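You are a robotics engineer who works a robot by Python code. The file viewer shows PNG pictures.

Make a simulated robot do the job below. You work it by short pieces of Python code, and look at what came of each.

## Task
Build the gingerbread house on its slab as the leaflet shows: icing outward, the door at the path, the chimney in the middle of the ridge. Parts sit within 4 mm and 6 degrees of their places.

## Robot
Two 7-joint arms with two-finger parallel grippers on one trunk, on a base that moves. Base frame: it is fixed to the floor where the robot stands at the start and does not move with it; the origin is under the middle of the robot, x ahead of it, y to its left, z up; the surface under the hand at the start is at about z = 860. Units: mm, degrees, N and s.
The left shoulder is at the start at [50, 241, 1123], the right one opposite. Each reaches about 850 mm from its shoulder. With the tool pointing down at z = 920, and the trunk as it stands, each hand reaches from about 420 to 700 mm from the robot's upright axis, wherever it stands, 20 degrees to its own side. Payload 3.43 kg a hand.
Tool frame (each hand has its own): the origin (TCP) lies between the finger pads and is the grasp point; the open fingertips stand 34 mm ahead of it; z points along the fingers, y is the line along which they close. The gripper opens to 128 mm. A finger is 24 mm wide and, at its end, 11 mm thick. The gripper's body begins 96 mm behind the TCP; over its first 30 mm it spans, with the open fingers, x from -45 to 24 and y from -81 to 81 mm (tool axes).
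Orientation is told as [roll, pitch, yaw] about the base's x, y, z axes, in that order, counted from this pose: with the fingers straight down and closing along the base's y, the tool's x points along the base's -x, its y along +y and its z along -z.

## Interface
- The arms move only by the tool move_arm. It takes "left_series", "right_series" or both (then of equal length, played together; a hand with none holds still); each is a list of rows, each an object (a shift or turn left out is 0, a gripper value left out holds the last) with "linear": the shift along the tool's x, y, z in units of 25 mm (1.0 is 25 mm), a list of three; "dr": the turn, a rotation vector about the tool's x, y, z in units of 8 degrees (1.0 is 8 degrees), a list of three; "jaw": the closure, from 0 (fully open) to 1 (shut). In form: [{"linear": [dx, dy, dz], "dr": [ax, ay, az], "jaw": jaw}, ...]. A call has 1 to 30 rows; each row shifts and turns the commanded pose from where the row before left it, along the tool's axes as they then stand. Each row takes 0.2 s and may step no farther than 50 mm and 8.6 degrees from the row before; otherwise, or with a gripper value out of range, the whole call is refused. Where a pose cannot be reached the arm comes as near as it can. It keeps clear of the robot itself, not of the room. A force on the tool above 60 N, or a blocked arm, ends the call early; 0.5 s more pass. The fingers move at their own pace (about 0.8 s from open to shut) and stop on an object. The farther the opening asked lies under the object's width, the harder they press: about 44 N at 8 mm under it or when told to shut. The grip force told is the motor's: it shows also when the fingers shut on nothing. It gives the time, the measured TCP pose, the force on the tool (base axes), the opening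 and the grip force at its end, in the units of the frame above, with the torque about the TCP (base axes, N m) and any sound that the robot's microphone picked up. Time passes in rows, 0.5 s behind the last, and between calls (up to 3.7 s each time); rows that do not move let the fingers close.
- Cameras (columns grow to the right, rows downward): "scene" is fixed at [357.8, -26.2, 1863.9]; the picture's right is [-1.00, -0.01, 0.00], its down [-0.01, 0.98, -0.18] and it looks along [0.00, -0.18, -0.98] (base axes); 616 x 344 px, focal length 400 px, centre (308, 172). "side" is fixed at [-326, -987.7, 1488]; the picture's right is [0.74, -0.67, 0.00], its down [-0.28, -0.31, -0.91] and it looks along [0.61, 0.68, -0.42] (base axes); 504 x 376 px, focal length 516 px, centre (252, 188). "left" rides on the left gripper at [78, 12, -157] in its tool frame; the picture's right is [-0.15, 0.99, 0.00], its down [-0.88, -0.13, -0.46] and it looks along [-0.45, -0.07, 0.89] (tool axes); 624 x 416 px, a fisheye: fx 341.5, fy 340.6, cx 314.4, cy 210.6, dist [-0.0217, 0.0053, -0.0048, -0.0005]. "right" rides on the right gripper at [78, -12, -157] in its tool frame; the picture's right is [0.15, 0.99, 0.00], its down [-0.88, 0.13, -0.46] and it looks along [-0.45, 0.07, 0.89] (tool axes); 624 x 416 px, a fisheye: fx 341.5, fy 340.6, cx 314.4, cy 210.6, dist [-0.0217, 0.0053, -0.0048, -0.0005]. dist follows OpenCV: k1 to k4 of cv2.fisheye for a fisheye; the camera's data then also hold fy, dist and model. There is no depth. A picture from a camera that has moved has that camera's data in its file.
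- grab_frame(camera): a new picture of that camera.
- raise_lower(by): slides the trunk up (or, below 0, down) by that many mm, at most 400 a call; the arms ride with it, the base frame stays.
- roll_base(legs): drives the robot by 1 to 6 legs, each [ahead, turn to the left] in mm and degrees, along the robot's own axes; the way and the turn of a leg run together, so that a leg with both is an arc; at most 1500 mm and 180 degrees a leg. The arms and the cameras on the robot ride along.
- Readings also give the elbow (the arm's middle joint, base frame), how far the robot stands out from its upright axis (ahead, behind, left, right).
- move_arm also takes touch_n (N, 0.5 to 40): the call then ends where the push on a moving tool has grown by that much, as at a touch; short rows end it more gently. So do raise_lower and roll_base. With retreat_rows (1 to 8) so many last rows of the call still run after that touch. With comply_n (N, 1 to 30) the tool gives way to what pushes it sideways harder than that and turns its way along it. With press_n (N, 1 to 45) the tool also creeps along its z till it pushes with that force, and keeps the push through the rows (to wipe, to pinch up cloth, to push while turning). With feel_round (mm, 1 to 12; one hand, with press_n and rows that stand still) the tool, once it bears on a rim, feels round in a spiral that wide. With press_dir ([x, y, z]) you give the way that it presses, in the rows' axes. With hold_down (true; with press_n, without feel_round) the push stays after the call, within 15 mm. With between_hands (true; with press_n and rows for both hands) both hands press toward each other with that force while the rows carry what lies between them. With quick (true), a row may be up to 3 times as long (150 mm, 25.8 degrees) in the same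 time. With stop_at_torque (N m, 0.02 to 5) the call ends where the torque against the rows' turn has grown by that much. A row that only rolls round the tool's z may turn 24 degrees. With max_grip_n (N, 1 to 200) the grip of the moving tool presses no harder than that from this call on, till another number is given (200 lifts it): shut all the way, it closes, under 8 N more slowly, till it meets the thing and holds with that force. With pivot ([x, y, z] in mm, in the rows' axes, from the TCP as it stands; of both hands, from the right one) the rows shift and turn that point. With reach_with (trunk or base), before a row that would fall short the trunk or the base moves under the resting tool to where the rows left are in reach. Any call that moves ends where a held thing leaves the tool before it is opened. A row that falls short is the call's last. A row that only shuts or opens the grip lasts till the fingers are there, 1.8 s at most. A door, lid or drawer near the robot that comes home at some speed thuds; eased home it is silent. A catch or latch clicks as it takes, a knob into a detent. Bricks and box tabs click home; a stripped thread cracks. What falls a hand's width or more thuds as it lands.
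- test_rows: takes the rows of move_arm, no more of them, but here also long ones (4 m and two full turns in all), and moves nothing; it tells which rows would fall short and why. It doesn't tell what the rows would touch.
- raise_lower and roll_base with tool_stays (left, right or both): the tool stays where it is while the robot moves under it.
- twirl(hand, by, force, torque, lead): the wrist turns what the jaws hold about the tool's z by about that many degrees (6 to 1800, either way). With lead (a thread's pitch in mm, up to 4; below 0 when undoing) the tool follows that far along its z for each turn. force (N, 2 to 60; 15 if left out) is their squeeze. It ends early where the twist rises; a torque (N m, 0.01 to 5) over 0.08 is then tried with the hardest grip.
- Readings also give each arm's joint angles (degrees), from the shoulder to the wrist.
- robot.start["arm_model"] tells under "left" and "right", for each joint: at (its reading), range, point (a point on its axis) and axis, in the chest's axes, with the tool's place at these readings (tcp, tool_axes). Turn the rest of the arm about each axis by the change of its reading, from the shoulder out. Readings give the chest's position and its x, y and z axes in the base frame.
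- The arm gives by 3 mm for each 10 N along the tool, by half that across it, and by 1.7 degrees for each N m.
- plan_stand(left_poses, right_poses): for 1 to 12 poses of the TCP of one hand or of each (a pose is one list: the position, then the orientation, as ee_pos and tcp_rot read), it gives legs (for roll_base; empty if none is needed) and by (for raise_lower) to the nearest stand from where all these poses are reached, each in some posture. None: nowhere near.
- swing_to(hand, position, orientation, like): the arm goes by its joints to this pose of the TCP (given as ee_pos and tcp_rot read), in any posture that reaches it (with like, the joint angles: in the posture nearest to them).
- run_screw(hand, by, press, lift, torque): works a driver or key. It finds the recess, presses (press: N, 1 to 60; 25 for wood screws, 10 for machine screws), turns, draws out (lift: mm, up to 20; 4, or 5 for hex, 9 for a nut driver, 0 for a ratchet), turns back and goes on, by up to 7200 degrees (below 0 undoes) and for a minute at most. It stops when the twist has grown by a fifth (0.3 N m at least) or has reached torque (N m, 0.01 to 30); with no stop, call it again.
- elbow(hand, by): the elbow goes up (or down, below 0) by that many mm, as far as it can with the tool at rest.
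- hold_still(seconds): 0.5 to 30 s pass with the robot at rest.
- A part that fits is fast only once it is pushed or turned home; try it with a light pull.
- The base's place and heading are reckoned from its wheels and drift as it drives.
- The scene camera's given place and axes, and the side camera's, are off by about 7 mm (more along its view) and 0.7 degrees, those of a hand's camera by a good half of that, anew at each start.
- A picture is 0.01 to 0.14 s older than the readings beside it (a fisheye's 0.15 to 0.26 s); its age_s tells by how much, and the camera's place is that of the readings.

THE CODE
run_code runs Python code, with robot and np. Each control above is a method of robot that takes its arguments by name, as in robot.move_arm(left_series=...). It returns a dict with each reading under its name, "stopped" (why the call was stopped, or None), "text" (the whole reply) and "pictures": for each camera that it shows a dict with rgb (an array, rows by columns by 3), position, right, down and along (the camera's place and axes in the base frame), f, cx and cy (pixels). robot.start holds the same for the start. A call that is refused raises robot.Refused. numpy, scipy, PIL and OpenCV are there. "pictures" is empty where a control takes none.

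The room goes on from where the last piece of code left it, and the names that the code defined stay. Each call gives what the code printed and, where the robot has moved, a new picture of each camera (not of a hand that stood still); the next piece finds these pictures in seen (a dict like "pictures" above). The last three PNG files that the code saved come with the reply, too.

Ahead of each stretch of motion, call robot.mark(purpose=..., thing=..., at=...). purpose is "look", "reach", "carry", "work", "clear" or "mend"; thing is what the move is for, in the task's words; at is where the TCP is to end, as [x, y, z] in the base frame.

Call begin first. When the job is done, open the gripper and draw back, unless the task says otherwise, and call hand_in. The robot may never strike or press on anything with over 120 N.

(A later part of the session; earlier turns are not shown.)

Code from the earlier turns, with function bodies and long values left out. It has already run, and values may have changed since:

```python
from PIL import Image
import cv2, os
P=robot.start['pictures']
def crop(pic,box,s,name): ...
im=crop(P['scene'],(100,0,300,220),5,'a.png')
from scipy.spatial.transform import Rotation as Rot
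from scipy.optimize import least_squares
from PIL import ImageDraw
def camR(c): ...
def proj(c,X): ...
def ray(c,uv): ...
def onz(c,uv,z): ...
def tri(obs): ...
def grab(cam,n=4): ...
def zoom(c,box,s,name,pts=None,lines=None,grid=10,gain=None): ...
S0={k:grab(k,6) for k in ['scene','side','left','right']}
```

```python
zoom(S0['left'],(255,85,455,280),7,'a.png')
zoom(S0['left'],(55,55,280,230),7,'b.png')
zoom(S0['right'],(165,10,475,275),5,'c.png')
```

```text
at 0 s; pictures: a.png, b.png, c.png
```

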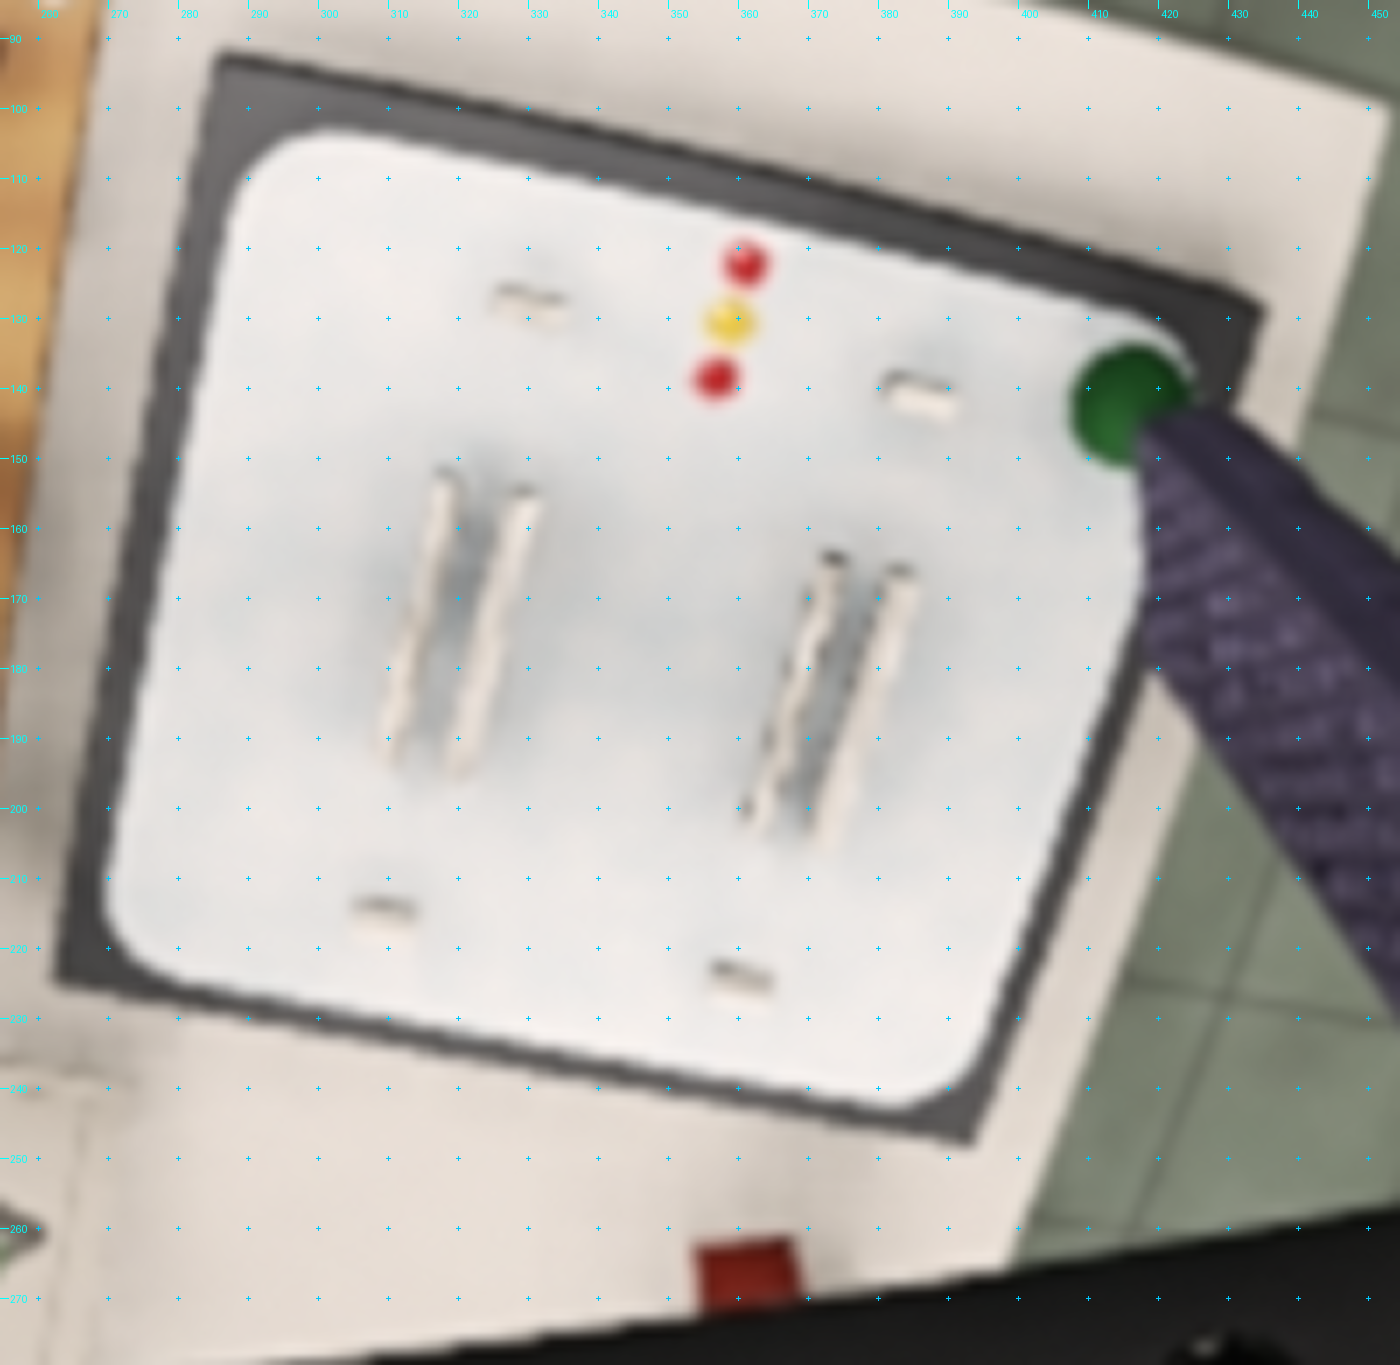

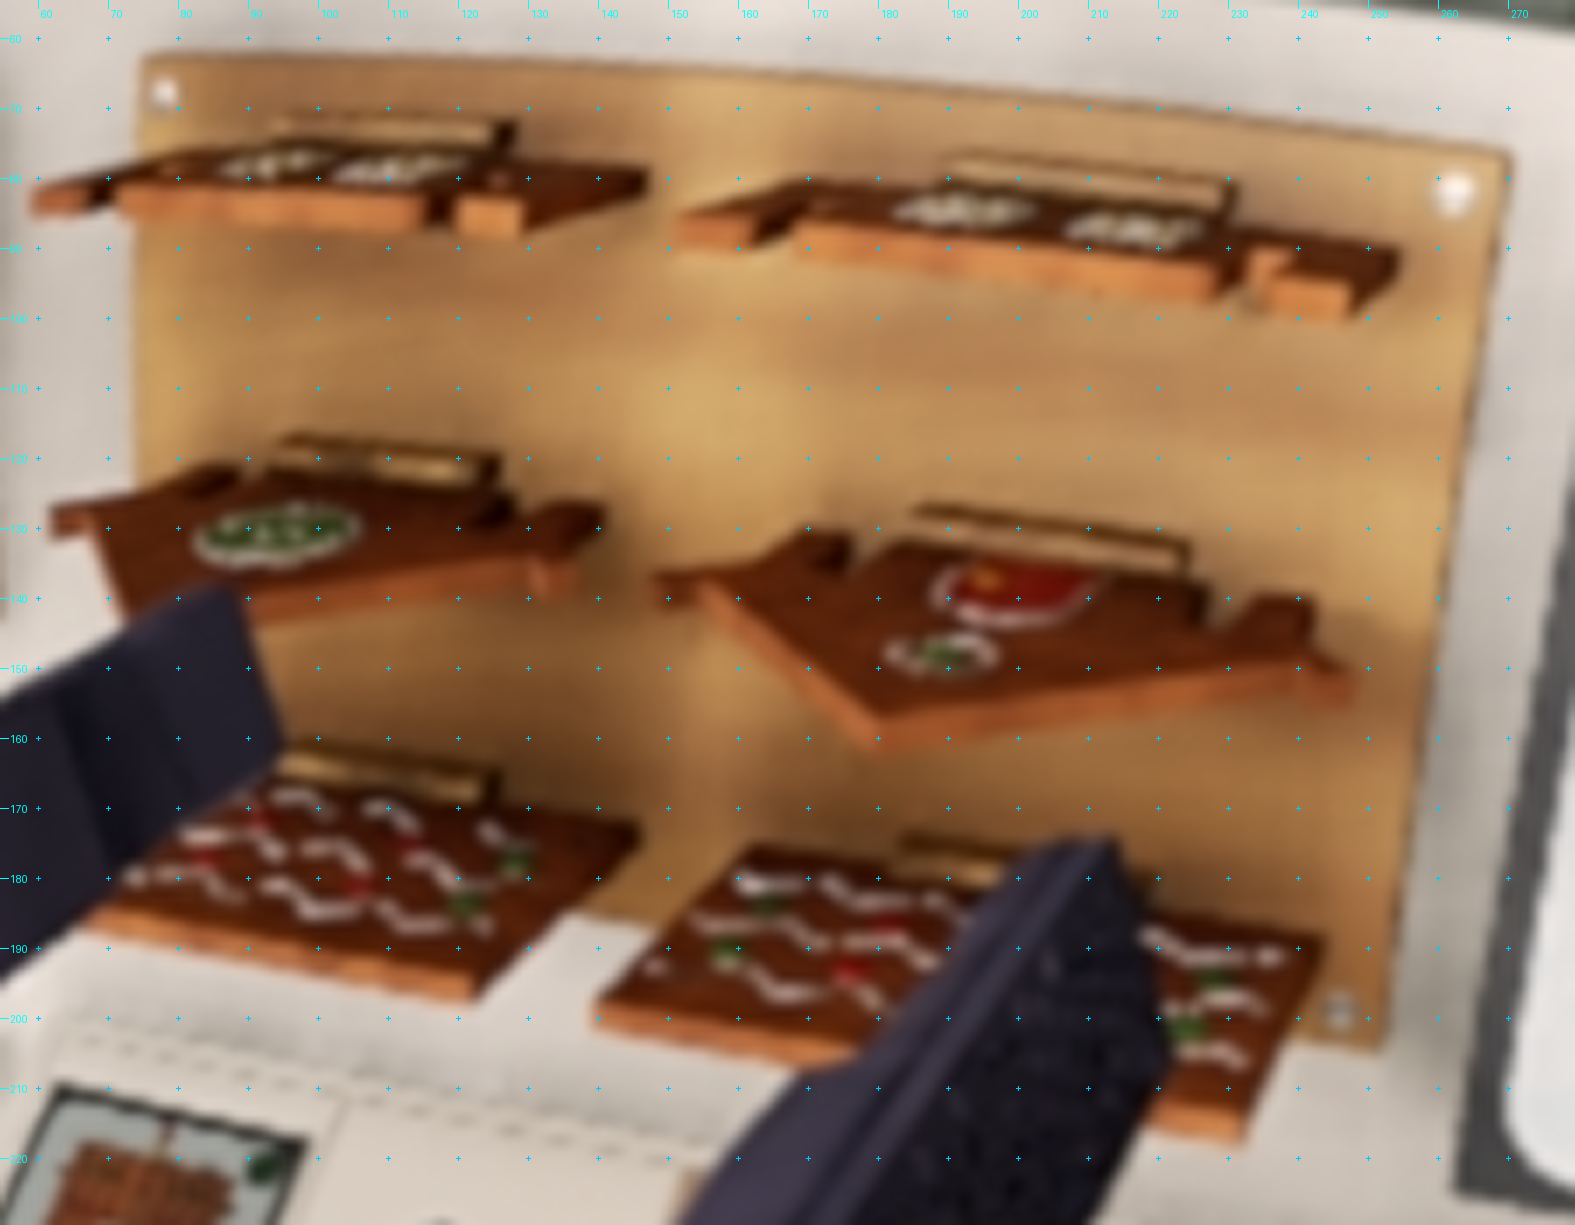

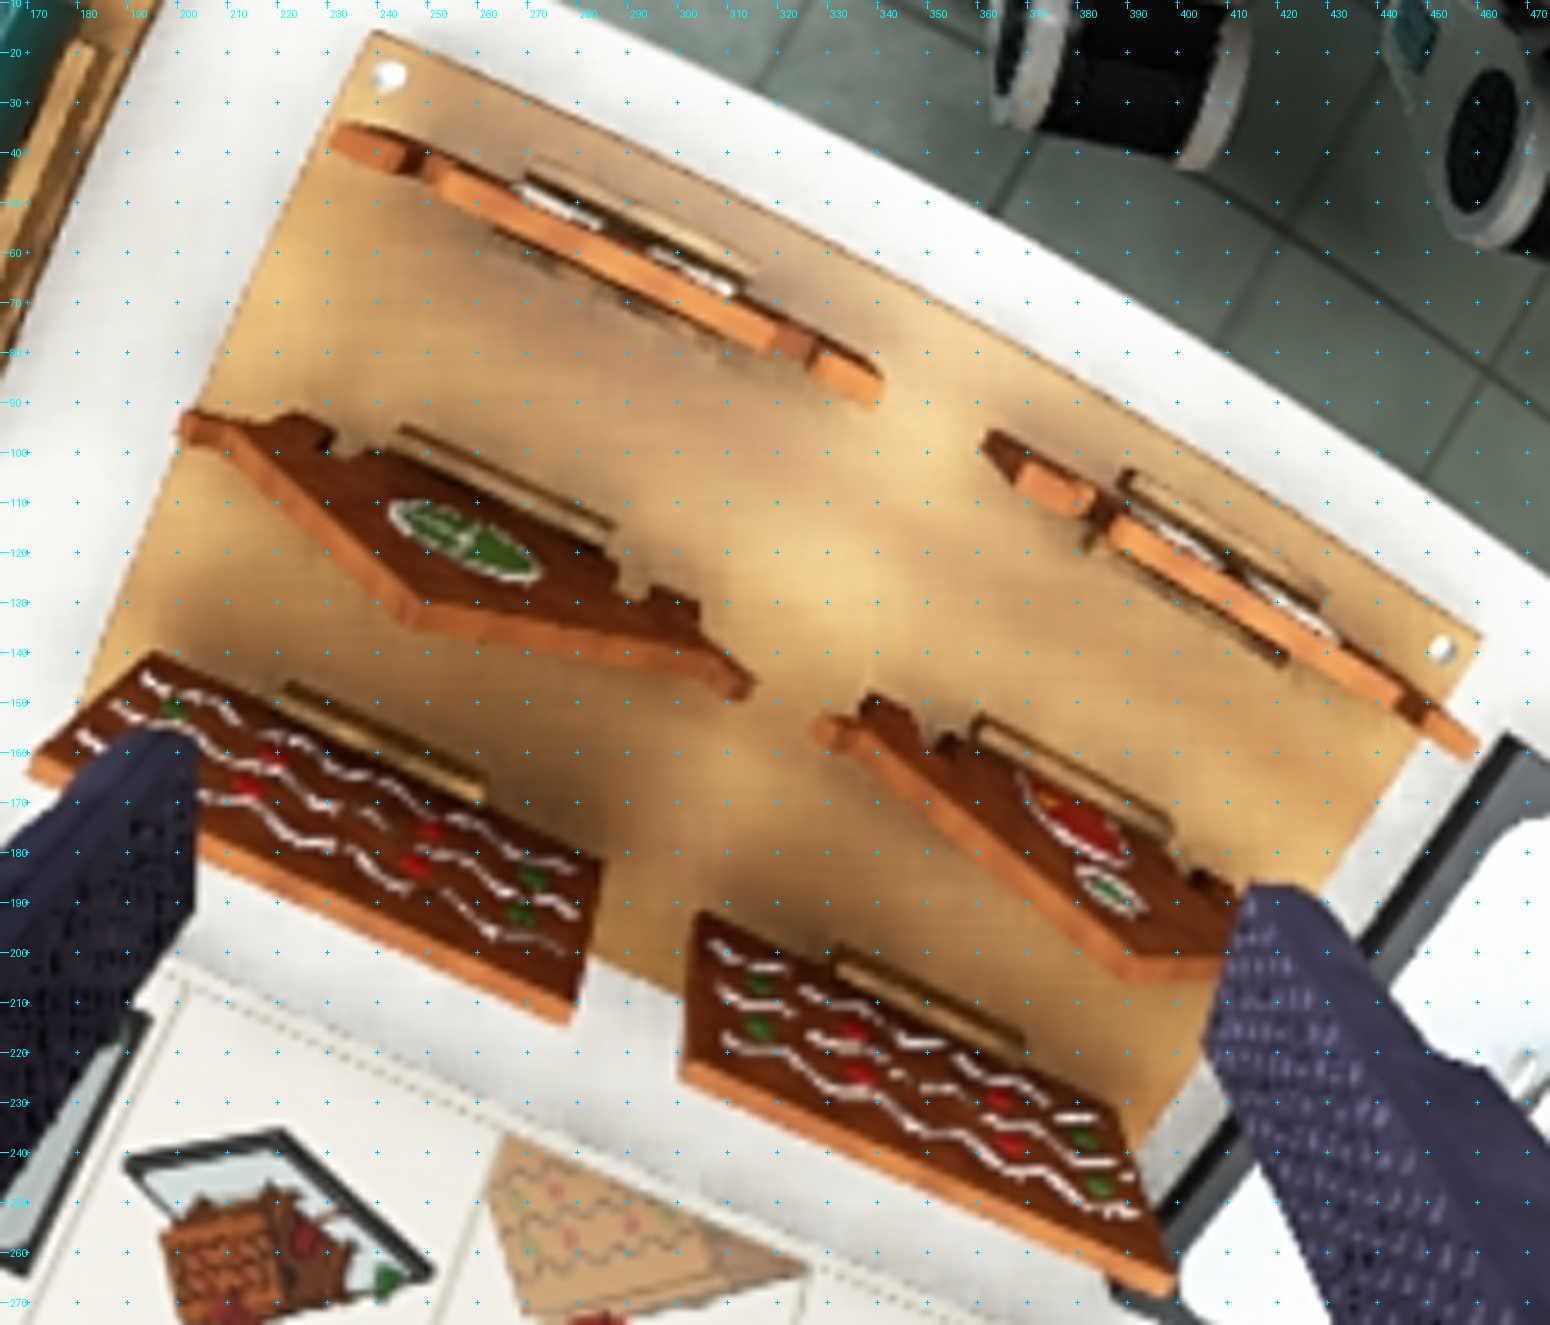

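```python
zoom(S0['right'],(420,150,575,300),8,'a.png')
O={
'sNR':dict(scene=(359.3,106.2),side=(257.8,304.3),left=(78.2,67.8),right=(242.3,24.5)),
'sNL':dict(side=(209,230.7),left=(262.3,81.7),right=(453,139.2)),
'sFL':dict(scene=(251.8,194.2),left=(246,199)),
'cNR':dict(scene=(363.8,104),side=(255.7,309.7),left=(74.8,62.7),right=(239,15.7)),
'cNL':dict(side=(203.6,230.5),left=(270.5,76.5),right=(461,137)),
'cFL':dict(scene=(246.5,196.3),left=(252.3,204.8)),
'red1':dict(left=(361.1,122.3),side=(202.2,201.3)),
'red2':dict(left=(357,138.7),side=(211,199.9)),
'slabFL':dict(left=(393.7,248.5),scene=(196.8,286),side=(254,178.3)),
'slabFR':dict(left=(262,225.3),scene=(232.3,199.8)),
'slabNL':dict(left=(435.7,129),scene=(279,318.5),side=(185.5,188)),
'slabNR':dict(left=(285.7,93.5),side=(208,222),right=(469,159.5)),
'roofR_tl':dict(right=(279,210.5),left=(124.5,194.5),side=(302,219.3)),
'roofR_tr':dict(right=(171,161),side=(333,250)),
'roofL_tr':dict(right=(301.5,221.5),left=(139.5,197.3),side=(295.7,214)),
'roofL_tl':dict(right=(399.5,265.5),left=(232.5,214),side=(271,190)),
'gabR_ap':dict(right=(249,129.5),side=(283.8,231.5)),
'gabL_ap':dict(right=(392.5,201),left=(180,157),side=(253.5,199)),
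'wallR_tl':dict(right=(341.3,85.5),left=(129.5,83.3),side=(238.5,243)),
'wallR_tr':dict(right=(232.5,35),left=(59,81.7),side=(262,275)),
'wallL_tl':dict(right=(461,158),left=(248,95),side=(213.7,210)),
'wallL_tr':dict(right=(369.5,101.5),left=(151.3,85.3),side=(232.7,235.3)),
'stopFL':dict(left=(360.5,225),scene=(222,263),side=(251,186)),
'stopFR':dict(left=(309.5,215.5),scene=(235,231.5),side=(261.5,197.3)),
'stopNL':dict(left=(386,141),scene=(275.3,284.7),side=(204,193)),
'stopNR':dict(left=(330.3,128.5),side=(213,205.7)),
}
for k,o in O.items():
    X,e=tri([(S0[c],np.array(uv)) for c,uv in o.items()]); print(k,X,[tuple(x) for x in np.array(e).tolist()])
```

```text
sNR [ 226.07 -390.34  865.82] [(-0.2, -1.0), (0.8, 0.7), (-1.2, 1.9), (5.5, -2.3)]
sNL [ 328.43 -101.15  868.16] [(0.2, 0.8), (-1.5, 3.4), (3.4, -2.0)]
sFL [ 500.24 -159.16  850.55] [(0.6, -1.1), (1.9, 0.6)]
cNR [ 214.47 -397.13  863.15] [(-0.5, -0.8), (0.8, 0.6), (-1.1, 1.5), (5.0, -2.5)]
cNL [322.88 -88.76 865.82] [(0.7, 0.7), (-1.1, 2.8), (3.5, -2.2)]
cFL [ 515.31 -154.34  841.72] [(0.5, -0.9), (1.5, 0.4)]
red1 [398.58  22.92 881.25] [(-0.6, 1.2), (-0.7, 0.1)]
red2 [421.32  14.81 880.72] [(-0.7, 1.5), (-0.8, 0.2)]
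slabFL [622.46  65.13 866.28] [(2.4, 3.2), (1.1, -1.6), (-0.6, 1.0)]
slabFR [ 549.86 -144.38  850.35] [(1.7, 0.3), (0.5, -1.0)]
slabNL [423.78 136.35 872.23] [(3.3, 2.5), (0.7, -2.2), (-0.7, 0.6)]
slabNR [349.44 -71.56 873.31] [(-0.9, 3.3), (0.6, 0.6), (3.1, -2.7)]
roofR_tl [ 427.56 -313.25  947.61] [(5.8, -2.5), (-3.0, 3.9), (0.5, 1.3)]
roofR_tr [ 381.45 -443.27  952.7 ] [(2.2, -3.0), (1.8, -1.0)]
roofL_tr [ 435.39 -287.35  949.3 ] [(5.1, -3.8), (-2.2, 4.0), (0.8, 0.8)]
roofL_tl [ 479.8  -159.43  950.68] [(3.7, -3.6), (-1.7, 4.8), (0.3, 0.7)]
gabR_ap [ 332.25 -354.02  974.42] [(2.5, -2.8), (1.7, -0.5)]
gabL_ap [ 387.04 -197.76  969.72] [(4.2, -3.2), (-1.8, 4.4), (0.3, 0.9)]
wallR_tl [ 283.32 -266.36  923.99] [(5.3, -1.8), (-2.4, 3.0), (0.6, 1.2)]
wallR_tr [ 241.17 -387.51  925.25] [(5.5, -3.1), (-1.8, 2.1), (1.6, 0.7)]
wallL_tl [ 337.44 -111.4   925.54] [(3.7, -2.7), (-1.4, 4.0), (0.3, 0.8)]
wallL_tr [ 294.98 -233.87  924.67] [(4.9, -2.1), (-2.0, 2.9), (0.7, 1.0)]
stopFL [561.71  11.07 878.17] [(1.9, 3.5), (1.1, -1.2), (-0.8, 0.9)]
stopFR [533.18 -63.75 878.95] [(1.7, 3.4), (1.1, -1.1), (-0.8, 0.8)]
stopNL [432.24  59.35 881.  ] [(3.0, 3.1), (1.2, -1.8), (-0.6, 0.6)]
stopNR [401.83 -19.18 882.56] [(-0.6, 1.5), (-0.8, 0.2)]
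at 0 s; pictures: a.png
```

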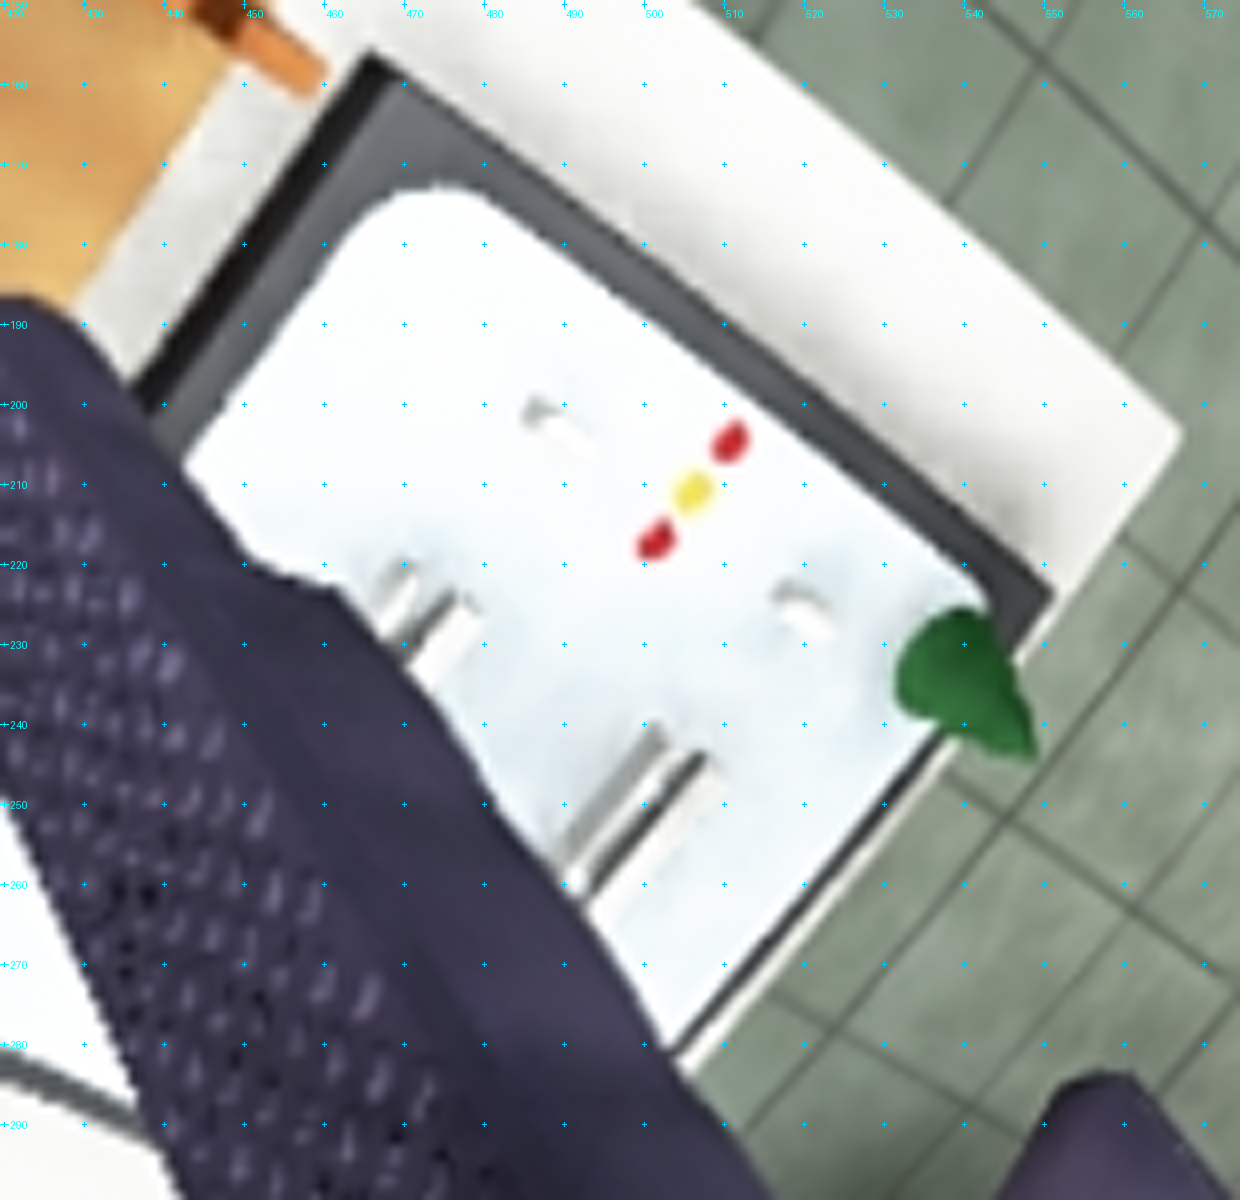

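```python
O['red1']['right']=(510.7,204.7); O['red2']['right']=(501.4,217); O['slabNL']['right']=(551.5,223.7)
O['tabNL']=dict(right=(567.5,203.7),left=(453.5,100))
O['tree']=dict(right=(549,244.7),side=(196,174.3))
CAMS=['scene','side','left','right']
def corr(c,p):
    R=camR(c); d=dict(c); R2=R@Rot.from_rotvec(np.radians(p[3:6])).as_matrix()
    d['position']=c['position']+R@p[:3]; d['right'],d['down'],d['along']=R2.T; return d
SIG={'scene':[5,5,8,.5,.5,.5],'side':[5,5,8,.5,.5,.5],'left':[2.5,2.5,3,.3,.3,.3],'right':[2.5,2.5,3,.3,.3,.3]}
keys=list(O)
X0=np.array([tri([(S0[c],np.array(uv)) for c,uv in O[k].items()])[0] for k in keys])
def f(x):
    cs={c:corr(S0[c],x[6*i:6*i+6]) for i,c in enumerate(CAMS)}; X=dict(zip(keys,x[24:].reshape(-1,3))); r=[]
    for k in keys:
        for c,uv in O[k].items(): r+=list((proj(cs[c],X[k])[0]-uv)/0.5)
    for i,c in enumerate(CAMS): r+=list(x[6*i:6*i+6]/SIG[c])
    for g in (['sNR','sNL','sFL'],['cNR','cNL','cFL'],['slabFL','slabFR','slabNL','slabNR'],['roofR_tl','roofR_tr','roofL_tl','roofL_tr'],['wallR_tl','wallR_tr','wallL_tl','wallL_tr']):
        z=np.array([X[k][2] for k in g]); r+=list((z-z.mean())/0.3)
    return np.array(r)
s=least_squares(f,np.r_[np.zeros(24),X0.ravel()],loss='soft_l1')
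CC={c:s.x[6*i:6*i+6] for i,c in enumerate(CAMS)}; print(CC, np.sqrt(np.mean(s.fun**2)))
X=dict(zip(keys,s.x[24:].reshape(-1,3)))
d=X['cNL']-X['cNR']; ang=np.degrees(np.arctan2(-d[0],d[1])); print('rack yaw',ang)
Rz=lambda a:Rot.from_euler('z',a,degrees=True).as_matrix()
for k in keys: print(k,X[k],(X[k]-[*X['cNR'][:2],0])@Rz(ang))
```

```text
{'scene': array([-0.27, -1.37,  6.78,  0.25, -0.06,  0.03]), 'side': array([ 1.49,  1.75, -4.68, -0.1 ,  0.05, -0.54]), 'left': array([-0.78,  3.9 , -4.29, -0.41, -0.02,  0.11]), 'right': array([ 3.64, -1.73,  2.49,  0.25,  0.  , -0.1 ])} 0.5241756794236906
rack yaw -19.28098791007956
sNR [ 226.96 -393.83  863.46] [  8.59  10.09 863.46]
sNL [ 329.58 -101.59  863.45] [  8.96 319.83 863.45]
sFL [ 500.64 -161.59  863.46] [190.24 319.67 863.46]
cNR [ 215.51 -400.51  860.68] [  0.     0.   860.68]
cNL [324.39 -89.28 860.7 ] [  0.   329.73 860.7 ]
cFL [ 513.56 -155.31  860.67] [200.36 329.86 860.67]
red1 [405.    24.08 872.81] [ 38.66 463.34 872.81]
red2 [428.04  15.8  872.43] [ 63.14 463.14 872.43]
slabFL [624.31  60.61 868.03] [233.61 570.24 868.03]
slabFR [ 547.8  -146.01  868.06] [229.61 349.96 868.06]
slabNL [426.94 133.71 868.06] [ 23.16 574.07 868.06]
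slabNR [351.25 -71.7  868.1 ] [ 19.55 355.19 868.1 ]
roofR_tl [ 428.09 -315.61  947.35] [172.62 150.33 947.35]
roofR_tr [ 383.72 -443.53  947.37] [172.97  14.94 947.37]
roofL_tr [ 437.32 -288.96  947.41] [172.53 178.53 947.41]
roofL_tl [ 482.29 -160.04  947.48] [172.41 315.08 947.48]
gabR_ap [ 333.73 -353.33  968.44] [ 96.    83.57 968.44]
gabL_ap [ 388.01 -198.94  968.09] [ 96.26 247.23 968.09]
wallR_tl [ 283.82 -268.37  922.08] [ 20.84 147.29 922.08]
wallR_tr [ 242.34 -390.08  922.21] [ 21.87  18.71 922.21]
wallL_tl [ 338.56 -112.2   922.11] [ 20.94 312.77 922.11]
wallL_tr [ 295.76 -235.66  922.13] [ 21.31 182.1  922.13]
stopFL [564.98   7.38 876.56] [195.18 500.41 876.56]
stopFR [536.49 -67.9  877.14] [193.14 419.95 877.14]
stopNL [435.51  56.17 876.43] [ 56.86 503.71 876.43]
stopNR [407.81 -19.27 875.23] [ 55.63 423.36 875.23]
tabNL [389.17 169.25 853.63] [-24.23 595.15 853.63]
tree [442.54 100.32 916.17] [ 48.92 547.7  916.17]
at 0 s; pictures: none, as the robot has not moved
```

```python
def C(pic,name): return corr(pic,CC[name])
def rect(c,o,e1,e2,r1,r2,s=6,grid=10):
    a=np.arange(r1[0],r1[1],1/s); b=np.arange(r2[1],r2[0],-1/s); A,B=np.meshgrid(a,b)
    Pw=np.array(o)+A.reshape(-1,1)*e1+B.reshape(-1,1)*e2
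    uv=proj(c,Pw).astype(np.float32)
    im=cv2.remap(np.asarray(c['rgb']).astype(np.float32),uv[:,0].reshape(A.shape),uv[:,1].reshape(A.shape),cv2.INTER_CUBIC)
    im=Image.fromarray(np.clip(255*(np.clip(im,0,255)/255)**0.7,0,255).astype(np.uint8)); d=ImageDraw.Draw(im)
    for x in range(-(-int(r1[0])//grid)*grid,int(r1[1]),grid):
        u=(x-r1[0])*s; d.text((u,0),str(x),fill=(0,255,255))
        for y in range(-(-int(r2[0])//grid)*grid,int(r2[1]),grid):
            v=(r2[1]-y)*s; d.line([(u-2,v),(u+2,v)],fill=(0,255,255)); d.line([(u,v-2),(u,v+2)],fill=(0,255,255))
            d.text((0,v-5),str(y),fill=(0,255,255))
    return im
def tile(ims,name,cols=2):
    w=max(i.width for i in ims);h=max(i.height for i in ims); n=len(ims)
    T=Image.new('RGB',(w*cols,h*(-(-n//cols))))
    for k,i in enumerate(ims): T.paste(i,((k%cols)*w,(k//cols)*h))
    T.save(name)
Rr=Rz(ang); o=X['cNR']; ez=np.array([0,0,1.])
cs=C(S0['side'],'side')
tile([rect(cs,o+Rr@[u,v,0],-Rr[:,1],ez,(-80,80),(-10,120),5) for u,v in [(96,83),(96,247),(21,83),(21,247)]],'a.png')
cl=C(S0['left'],'left');cr=C(S0['right'],'right')
tile([rect(c,o+Rr@[u,v,0],-Rr[:,1],ez,(-80,80),(-10,120),5) for c,u,v in [(cr,96,83),(cl,96,247),(cr,172,247),(cs,172,83)]],'b.png')
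tile([rect(c,o+Rr@[25,v,61.5],-Rr[:,1],Rr[:,0],(-80,80),(-20,20),9) for c,v in [(cr,83),(cr,247),(cl,83),(cl,247)]],'c.png',1)
```

```text
at 0 s; pictures: a.png, b.png, c.png
```

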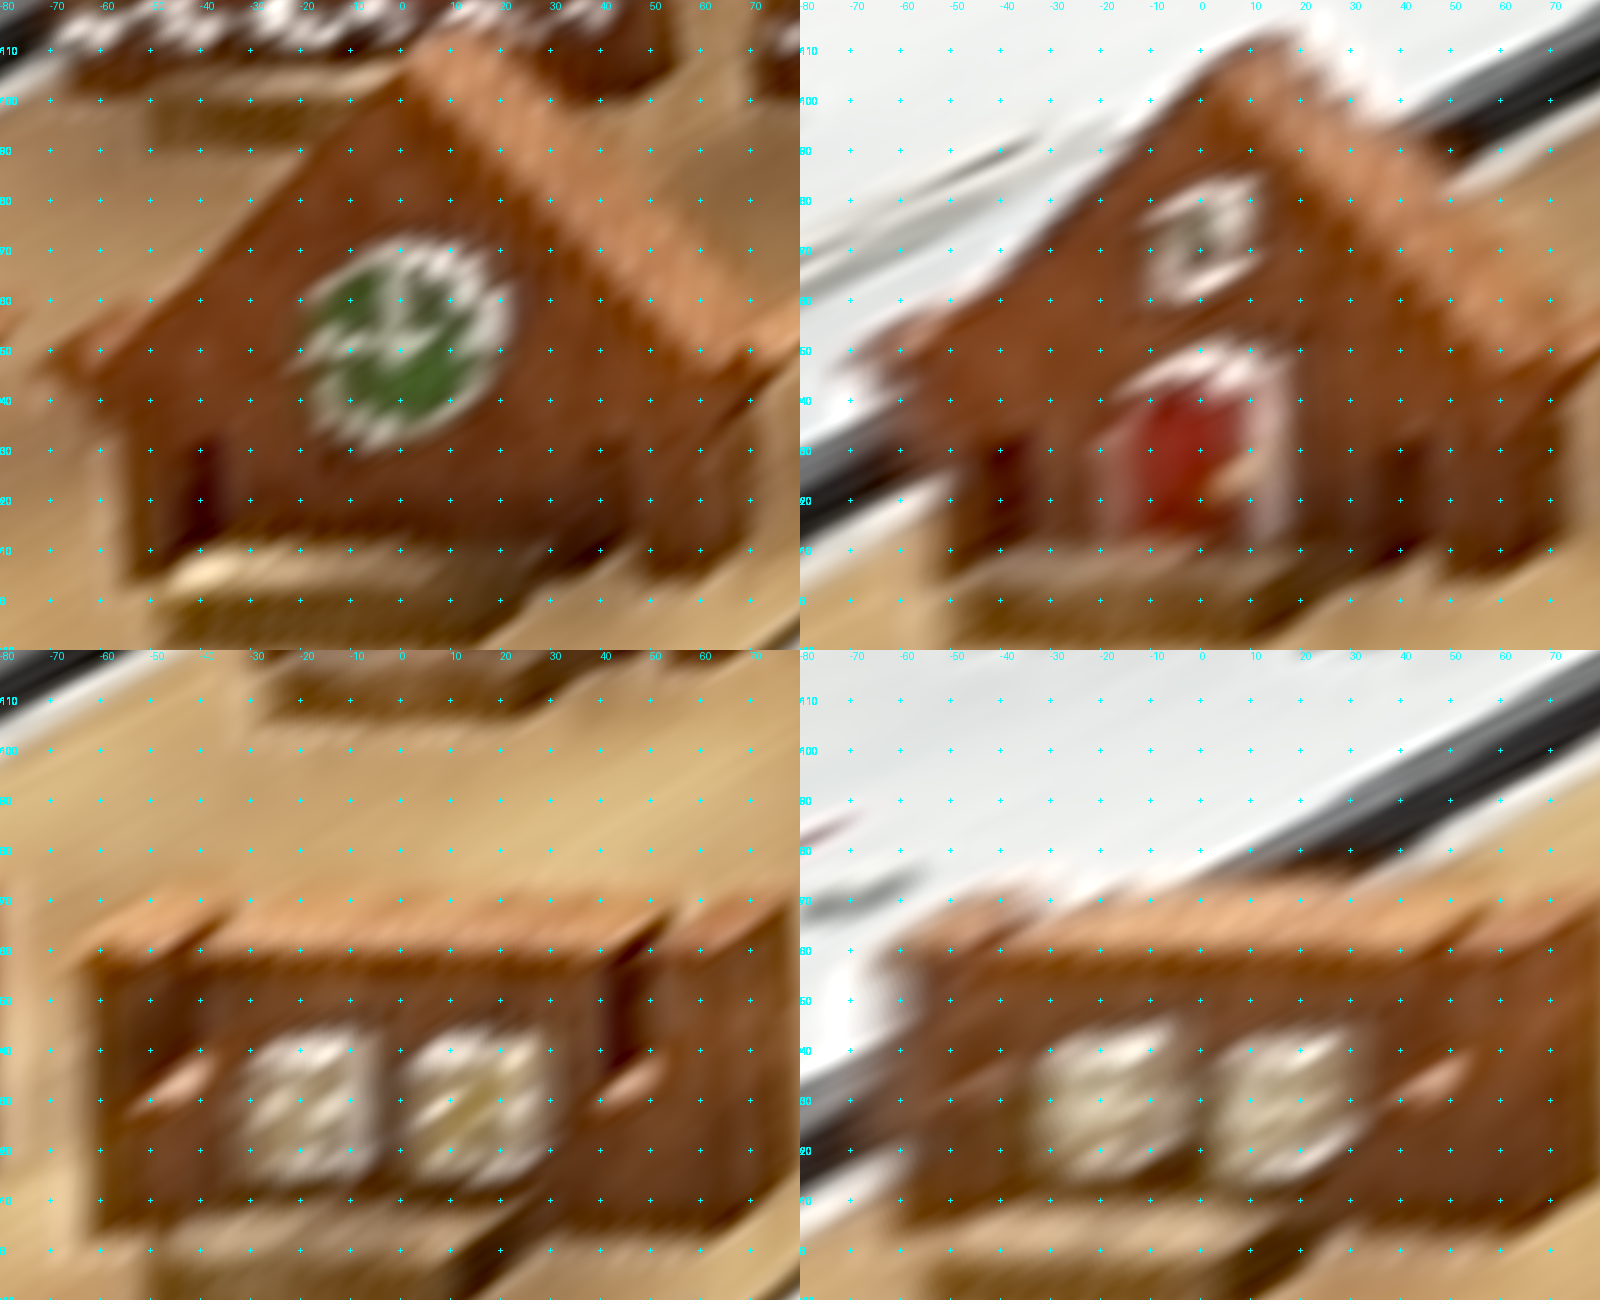

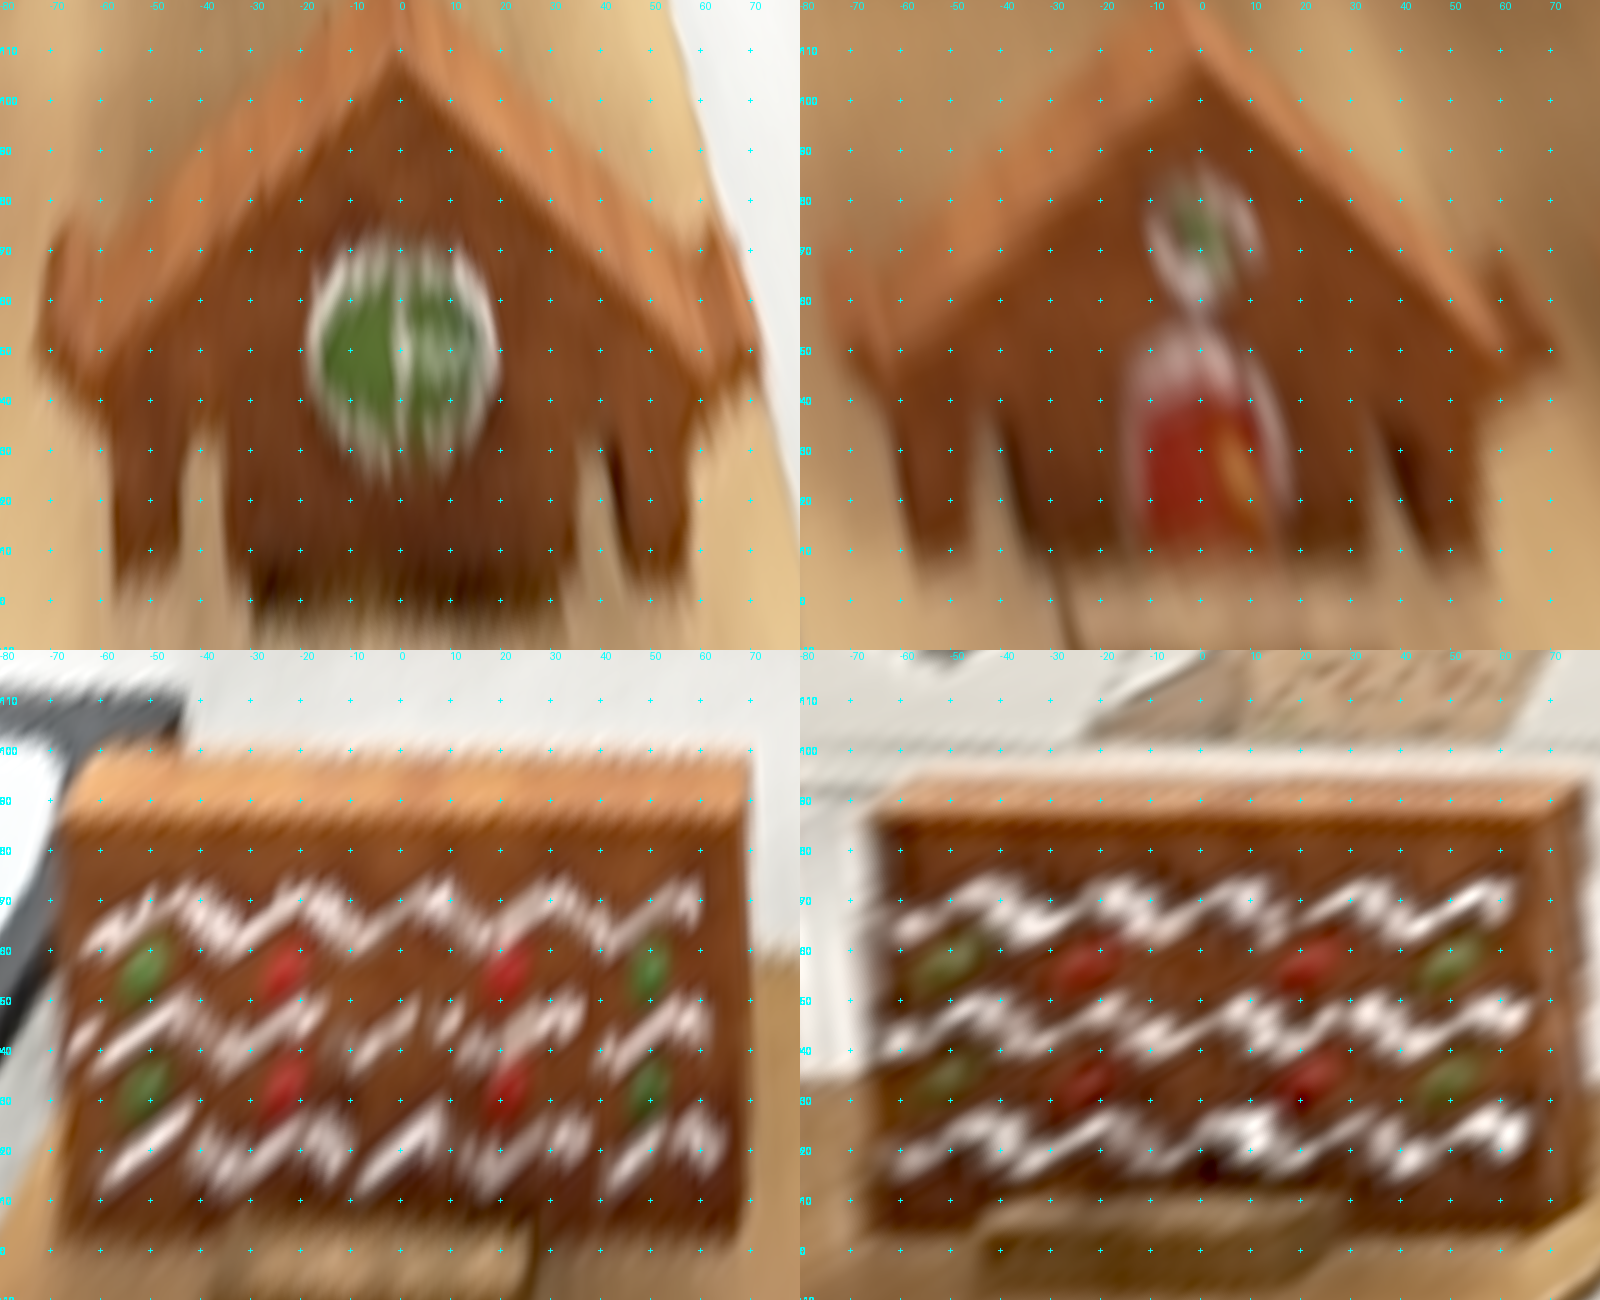

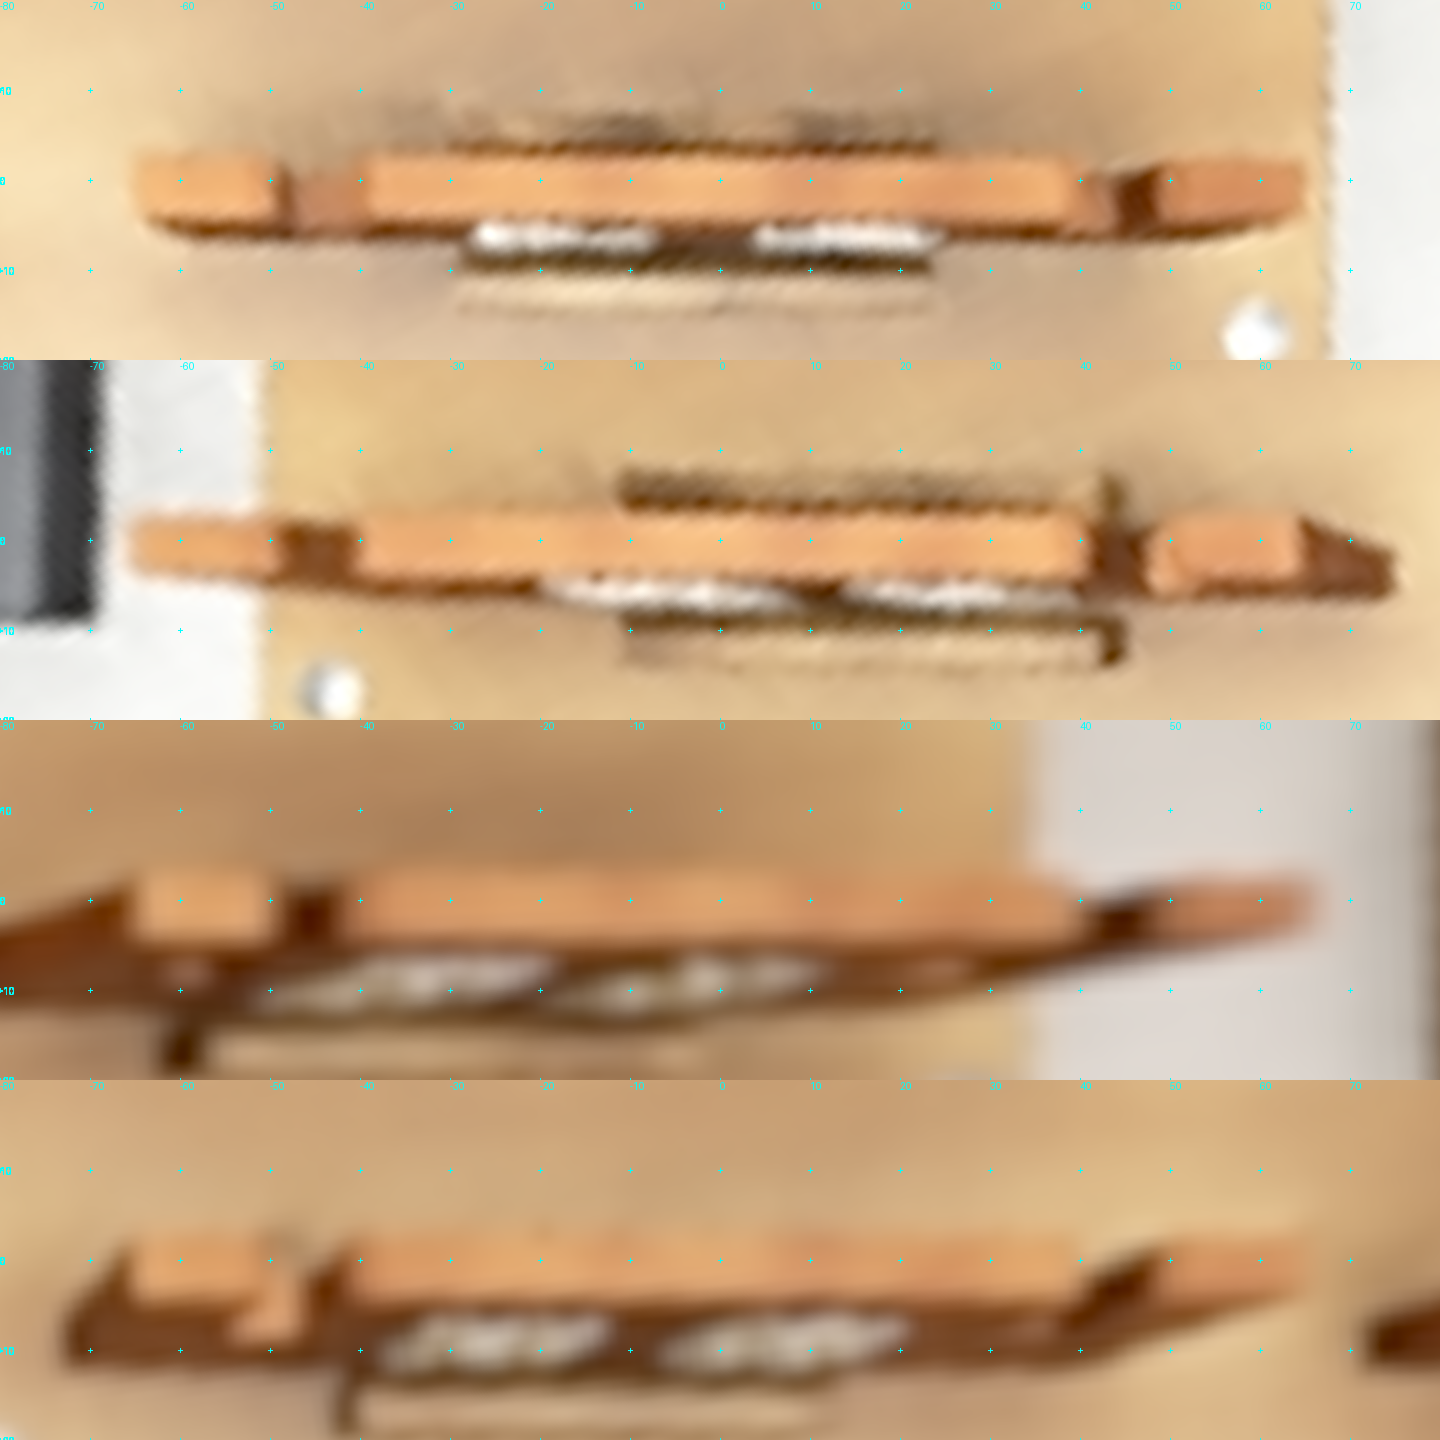

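```python
AM=robot.start['arm_model']
R0=np.diag([-1.,1,-1])
def RofT(rpy): return Rot.from_euler('xyz',rpy,degrees=True).as_matrix()@R0
def rpyof(R): return Rot.from_matrix(R@R0.T).as_euler('xyz',degrees=True)
def fk(h,q,chest=np.array([-0.6,0,1123.3]),allp=False):
    m=AM[h]; R=np.eye(3); t=np.zeros(3); pts=[]
    for i in range(7):
        a=np.array(m['axis'][i]); p=np.array(m['point'][i]); pts.append(R@p+t+chest)
        Ri=cv2.Rodrigues(a/np.linalg.norm(a)*np.radians(q[i]-m['at'][i]))[0]
        t=R@(p-Ri@p)+t; R=R@Ri
    out=(R@np.array(m['tcp'])+t+chest, R@np.array(m['tool_axes']).T)
    return out+(np.array(pts),) if allp else out
def ik(h,p,R,q0,chest=np.array([-0.6,0,1123.3]),w=0.002):
    lo,hi=np.array(AM[h]['range']).T; q0=np.clip(q0,lo+.01,hi-.01)
    def f(q):
        a,B=fk(h,q,chest); 
        return np.r_[a-p,np.degrees(cv2.Rodrigues(R.T@B)[0].ravel())*3,w*(q-q0),0.02*np.maximum(0,15-np.minimum(q-lo,hi-q))]
    s=least_squares(f,q0,bounds=(lo,hi),max_nfev=60); return s.x,np.linalg.norm(s.fun[:6]),np.min(np.minimum(s.x-lo,hi-s.x))
hy=-20.4; Hc=np.array([487.3,-5.8,869.]); RH=Rz(hy)
def rk(u,v,z): return o+Rr@[u,v,z]
def hs(u,v,z): return Hc+RH@[u,v,z]
Rx=lambda a:Rot.from_euler('x',a,degrees=True).as_matrix()
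Ry=lambda a:Rot.from_euler('y',a,degrees=True).as_matrix()
poses={}
for nm,p in dict(WR=rk(25,83,58),WL=rk(25,247,58),GR=rk(100,83,100),GL=rk(100,247,100),RR=rk(176,83,100),RL=rk(176,247,100)).items():
    for y in (-90,90): poses[f'pick{nm}{y}']=(p,Rz(ang+y)@R0)
for y in (0,180):
    poses[f'wallL{y}']=(hs(0,40,58),Rz(hy+y)@R0); poses[f'wallR{y}']=(hs(0,-40,58),Rz(hy+y)@R0)
    poses[f'roofL{y}']=(hs(0,-10,120),RH@Rx(45)@Rz(y)@R0); poses[f'roofR{y}']=(hs(0,10,120),RH@Rx(-45)@Rz(y)@R0)
    poses[f'roofR35_{y}']=(hs(0,0,130),RH@Rx(-33)@Rz(y)@R0)
for y in (-90,90):
    poses[f'gabB{y}']=(hs(45,0,100),Rz(hy+y)@R0); poses[f'gabF{y}']=(hs(-45,0,100),Rz(hy+y)@R0)
poses['chim']=(np.array([680,10,895.]),R0)
import time
for k,(p,R) in poses.items():
    out=[]
    for h in ('left','right'):
        best=None
        for j7 in (-110,0,110):
            q0=np.array(AM[h]['at']); q0[6]=j7
            q,e,m=ik(h,p,R,q0)
            if best is None or e-0.05*m<best[1]-0.05*best[2]: best=(q,e,m)
        out.append(f"{h[0]} e={best[1]:.1f} m={best[2]:.0f} {np.round(best[0]).astype(int)}")
    print(k.ljust(12),' | '.join(out))
```

```text
pickWR-90    l e=81.1 m=0 [ 94 -23 -90  78 -87  68 172] | r e=0.0 m=2 [  7 108  -6 142 -78  77 -22]
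pickWR90     l e=81.0 m=0 [ 94 -23 -90  79 -88  68  -7] | r e=0.0 m=2 [  3 122  -8 142 -72  63 154]
pickWL-90    l e=0.0 m=4 [107 -19 -99  78 -72  80 165] | r e=0.0 m=8 [-46 139  49 133 -70  63   5]
pickWL90     l e=0.0 m=5 [ 97 -18 -90  78 -83  89 -13] | r e=0.0 m=0 [ -58  133   63  133  -76   74 -172]
pickGR-90    l e=94.0 m=0 [100 -23 -90  69 -81  65 163] | r e=0.0 m=19 [-31 102  41 125 -76  92 -29]
pickGR90     l e=93.9 m=0 [100 -23 -90  69 -81  65 -17] | r e=0.0 m=19 [ -7 128   3 125 -60  66 141]
pickGL-90    l e=5.9 m=0 [102 -23 -90  57 -78  90 151] | r e=0.0 m=10 [-46 137  52 117 -64  72 -11]
pickGL90     l e=5.8 m=0 [102 -23 -90  57 -78  90 -29] | r e=0.0 m=3 [-37 144  39 117 -56  63 163]
pickRR-90    l e=114.4 m=0 [ 97 -23 -90  61 -85  61 155] | r e=0.0 m=29 [-37 114  39 108 -72  84 -39]
pickRR90     l e=114.3 m=0 [ 97 -23 -90  61 -85  61 -25] | r e=0.0 m=16 [-22 131  11 108 -56  66 132]
pickRL-90    l e=33.2 m=0 [100 -23 -90  47 -81  84 141] | r e=0.0 m=8 [-54 139  55 101 -66  77 -22]
pickRL90     l e=33.1 m=0 [100 -23 -90  47 -81  84 -39] | r e=0.0 m=3 [-46 144  43 101 -57  69 153]
wallL0       l e=0.0 m=19 [  91   13  -84   78  -90   96 -136] | r e=110.0 m=0 [-66 147  67 108 -76  49 -90]
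wallR0       l e=0.0 m=22 [  94    2  -88   74  -86   93 -129] | r e=58.8 m=0 [-66 147  68 106 -74  62 -92]
roofL0       l e=0.0 m=0 [ 109  -23 -111   55  -87  113 -132] | r e=0.0 m=3 [ -63  141   62  110  -64   30 -102]
roofR0       l e=0.0 m=22 [  79   25  -66   75  -65   84 -150] | r e=191.6 m=0 [-66 147  79 105 -74  81 -91]
roofR35_0    l e=0.0 m=28 [  88   21  -73   76  -68   86 -144] | r e=156.7 m=0 [-66 147  80 104 -73  80 -91]
wallL180     l e=0.0 m=19 [ 91  13 -84  78 -90  96  44] | r e=110.0 m=0 [-66 147  67 108 -76  49  90]
wallR180     l e=0.0 m=25 [102   2 -99  74 -76  85  50] | r e=58.8 m=0 [-66 147  68 106 -74  62  88]
roofL180     l e=0.0 m=0 [ 109  -23 -111   55  -87  113   48] | r e=0.0 m=3 [-57 144  55 110 -55  25  72]
roofR180     l e=0.0 m=39 [ 89  28 -83  75 -52  76  24] | r e=191.6 m=0 [-66 147  79 105 -74  81  89]
roofR35_180  l e=0.0 m=34 [ 94  23 -82  76 -62  81  34] | r e=156.7 m=0 [-66 147  80 104 -73  80  89]
gabB-90      l e=0.0 m=22 [ 106   -1 -102   58  -70   89  126] | r e=83.5 m=0 [-66 147  72  99 -72  61  -7]
gabF-90      l e=0.0 m=29 [ 109   13 -100   88  -71   85  143] | r e=78.1 m=0 [-66 147  76 110 -73  62   5]
gabB90       l e=0.0 m=19 [ 99   0 -88  58 -83  96 -52] | r e=83.6 m=0 [-66 147  72  99 -72  61 172]
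gabF90       l e=0.0 m=15 [ 95  13 -81  88 -86 100 -34] | r e=78.5 m=0 [ -66  147   76  112  -75   62 -172]
chim         l e=35.7 m=6 [  90  -16  -87    8  -93   81 -156] | r e=175.8 m=0 [ -66  147   57   93  -74   34 -127]
at 0 s; pictures: none, as the robot has not moved
```

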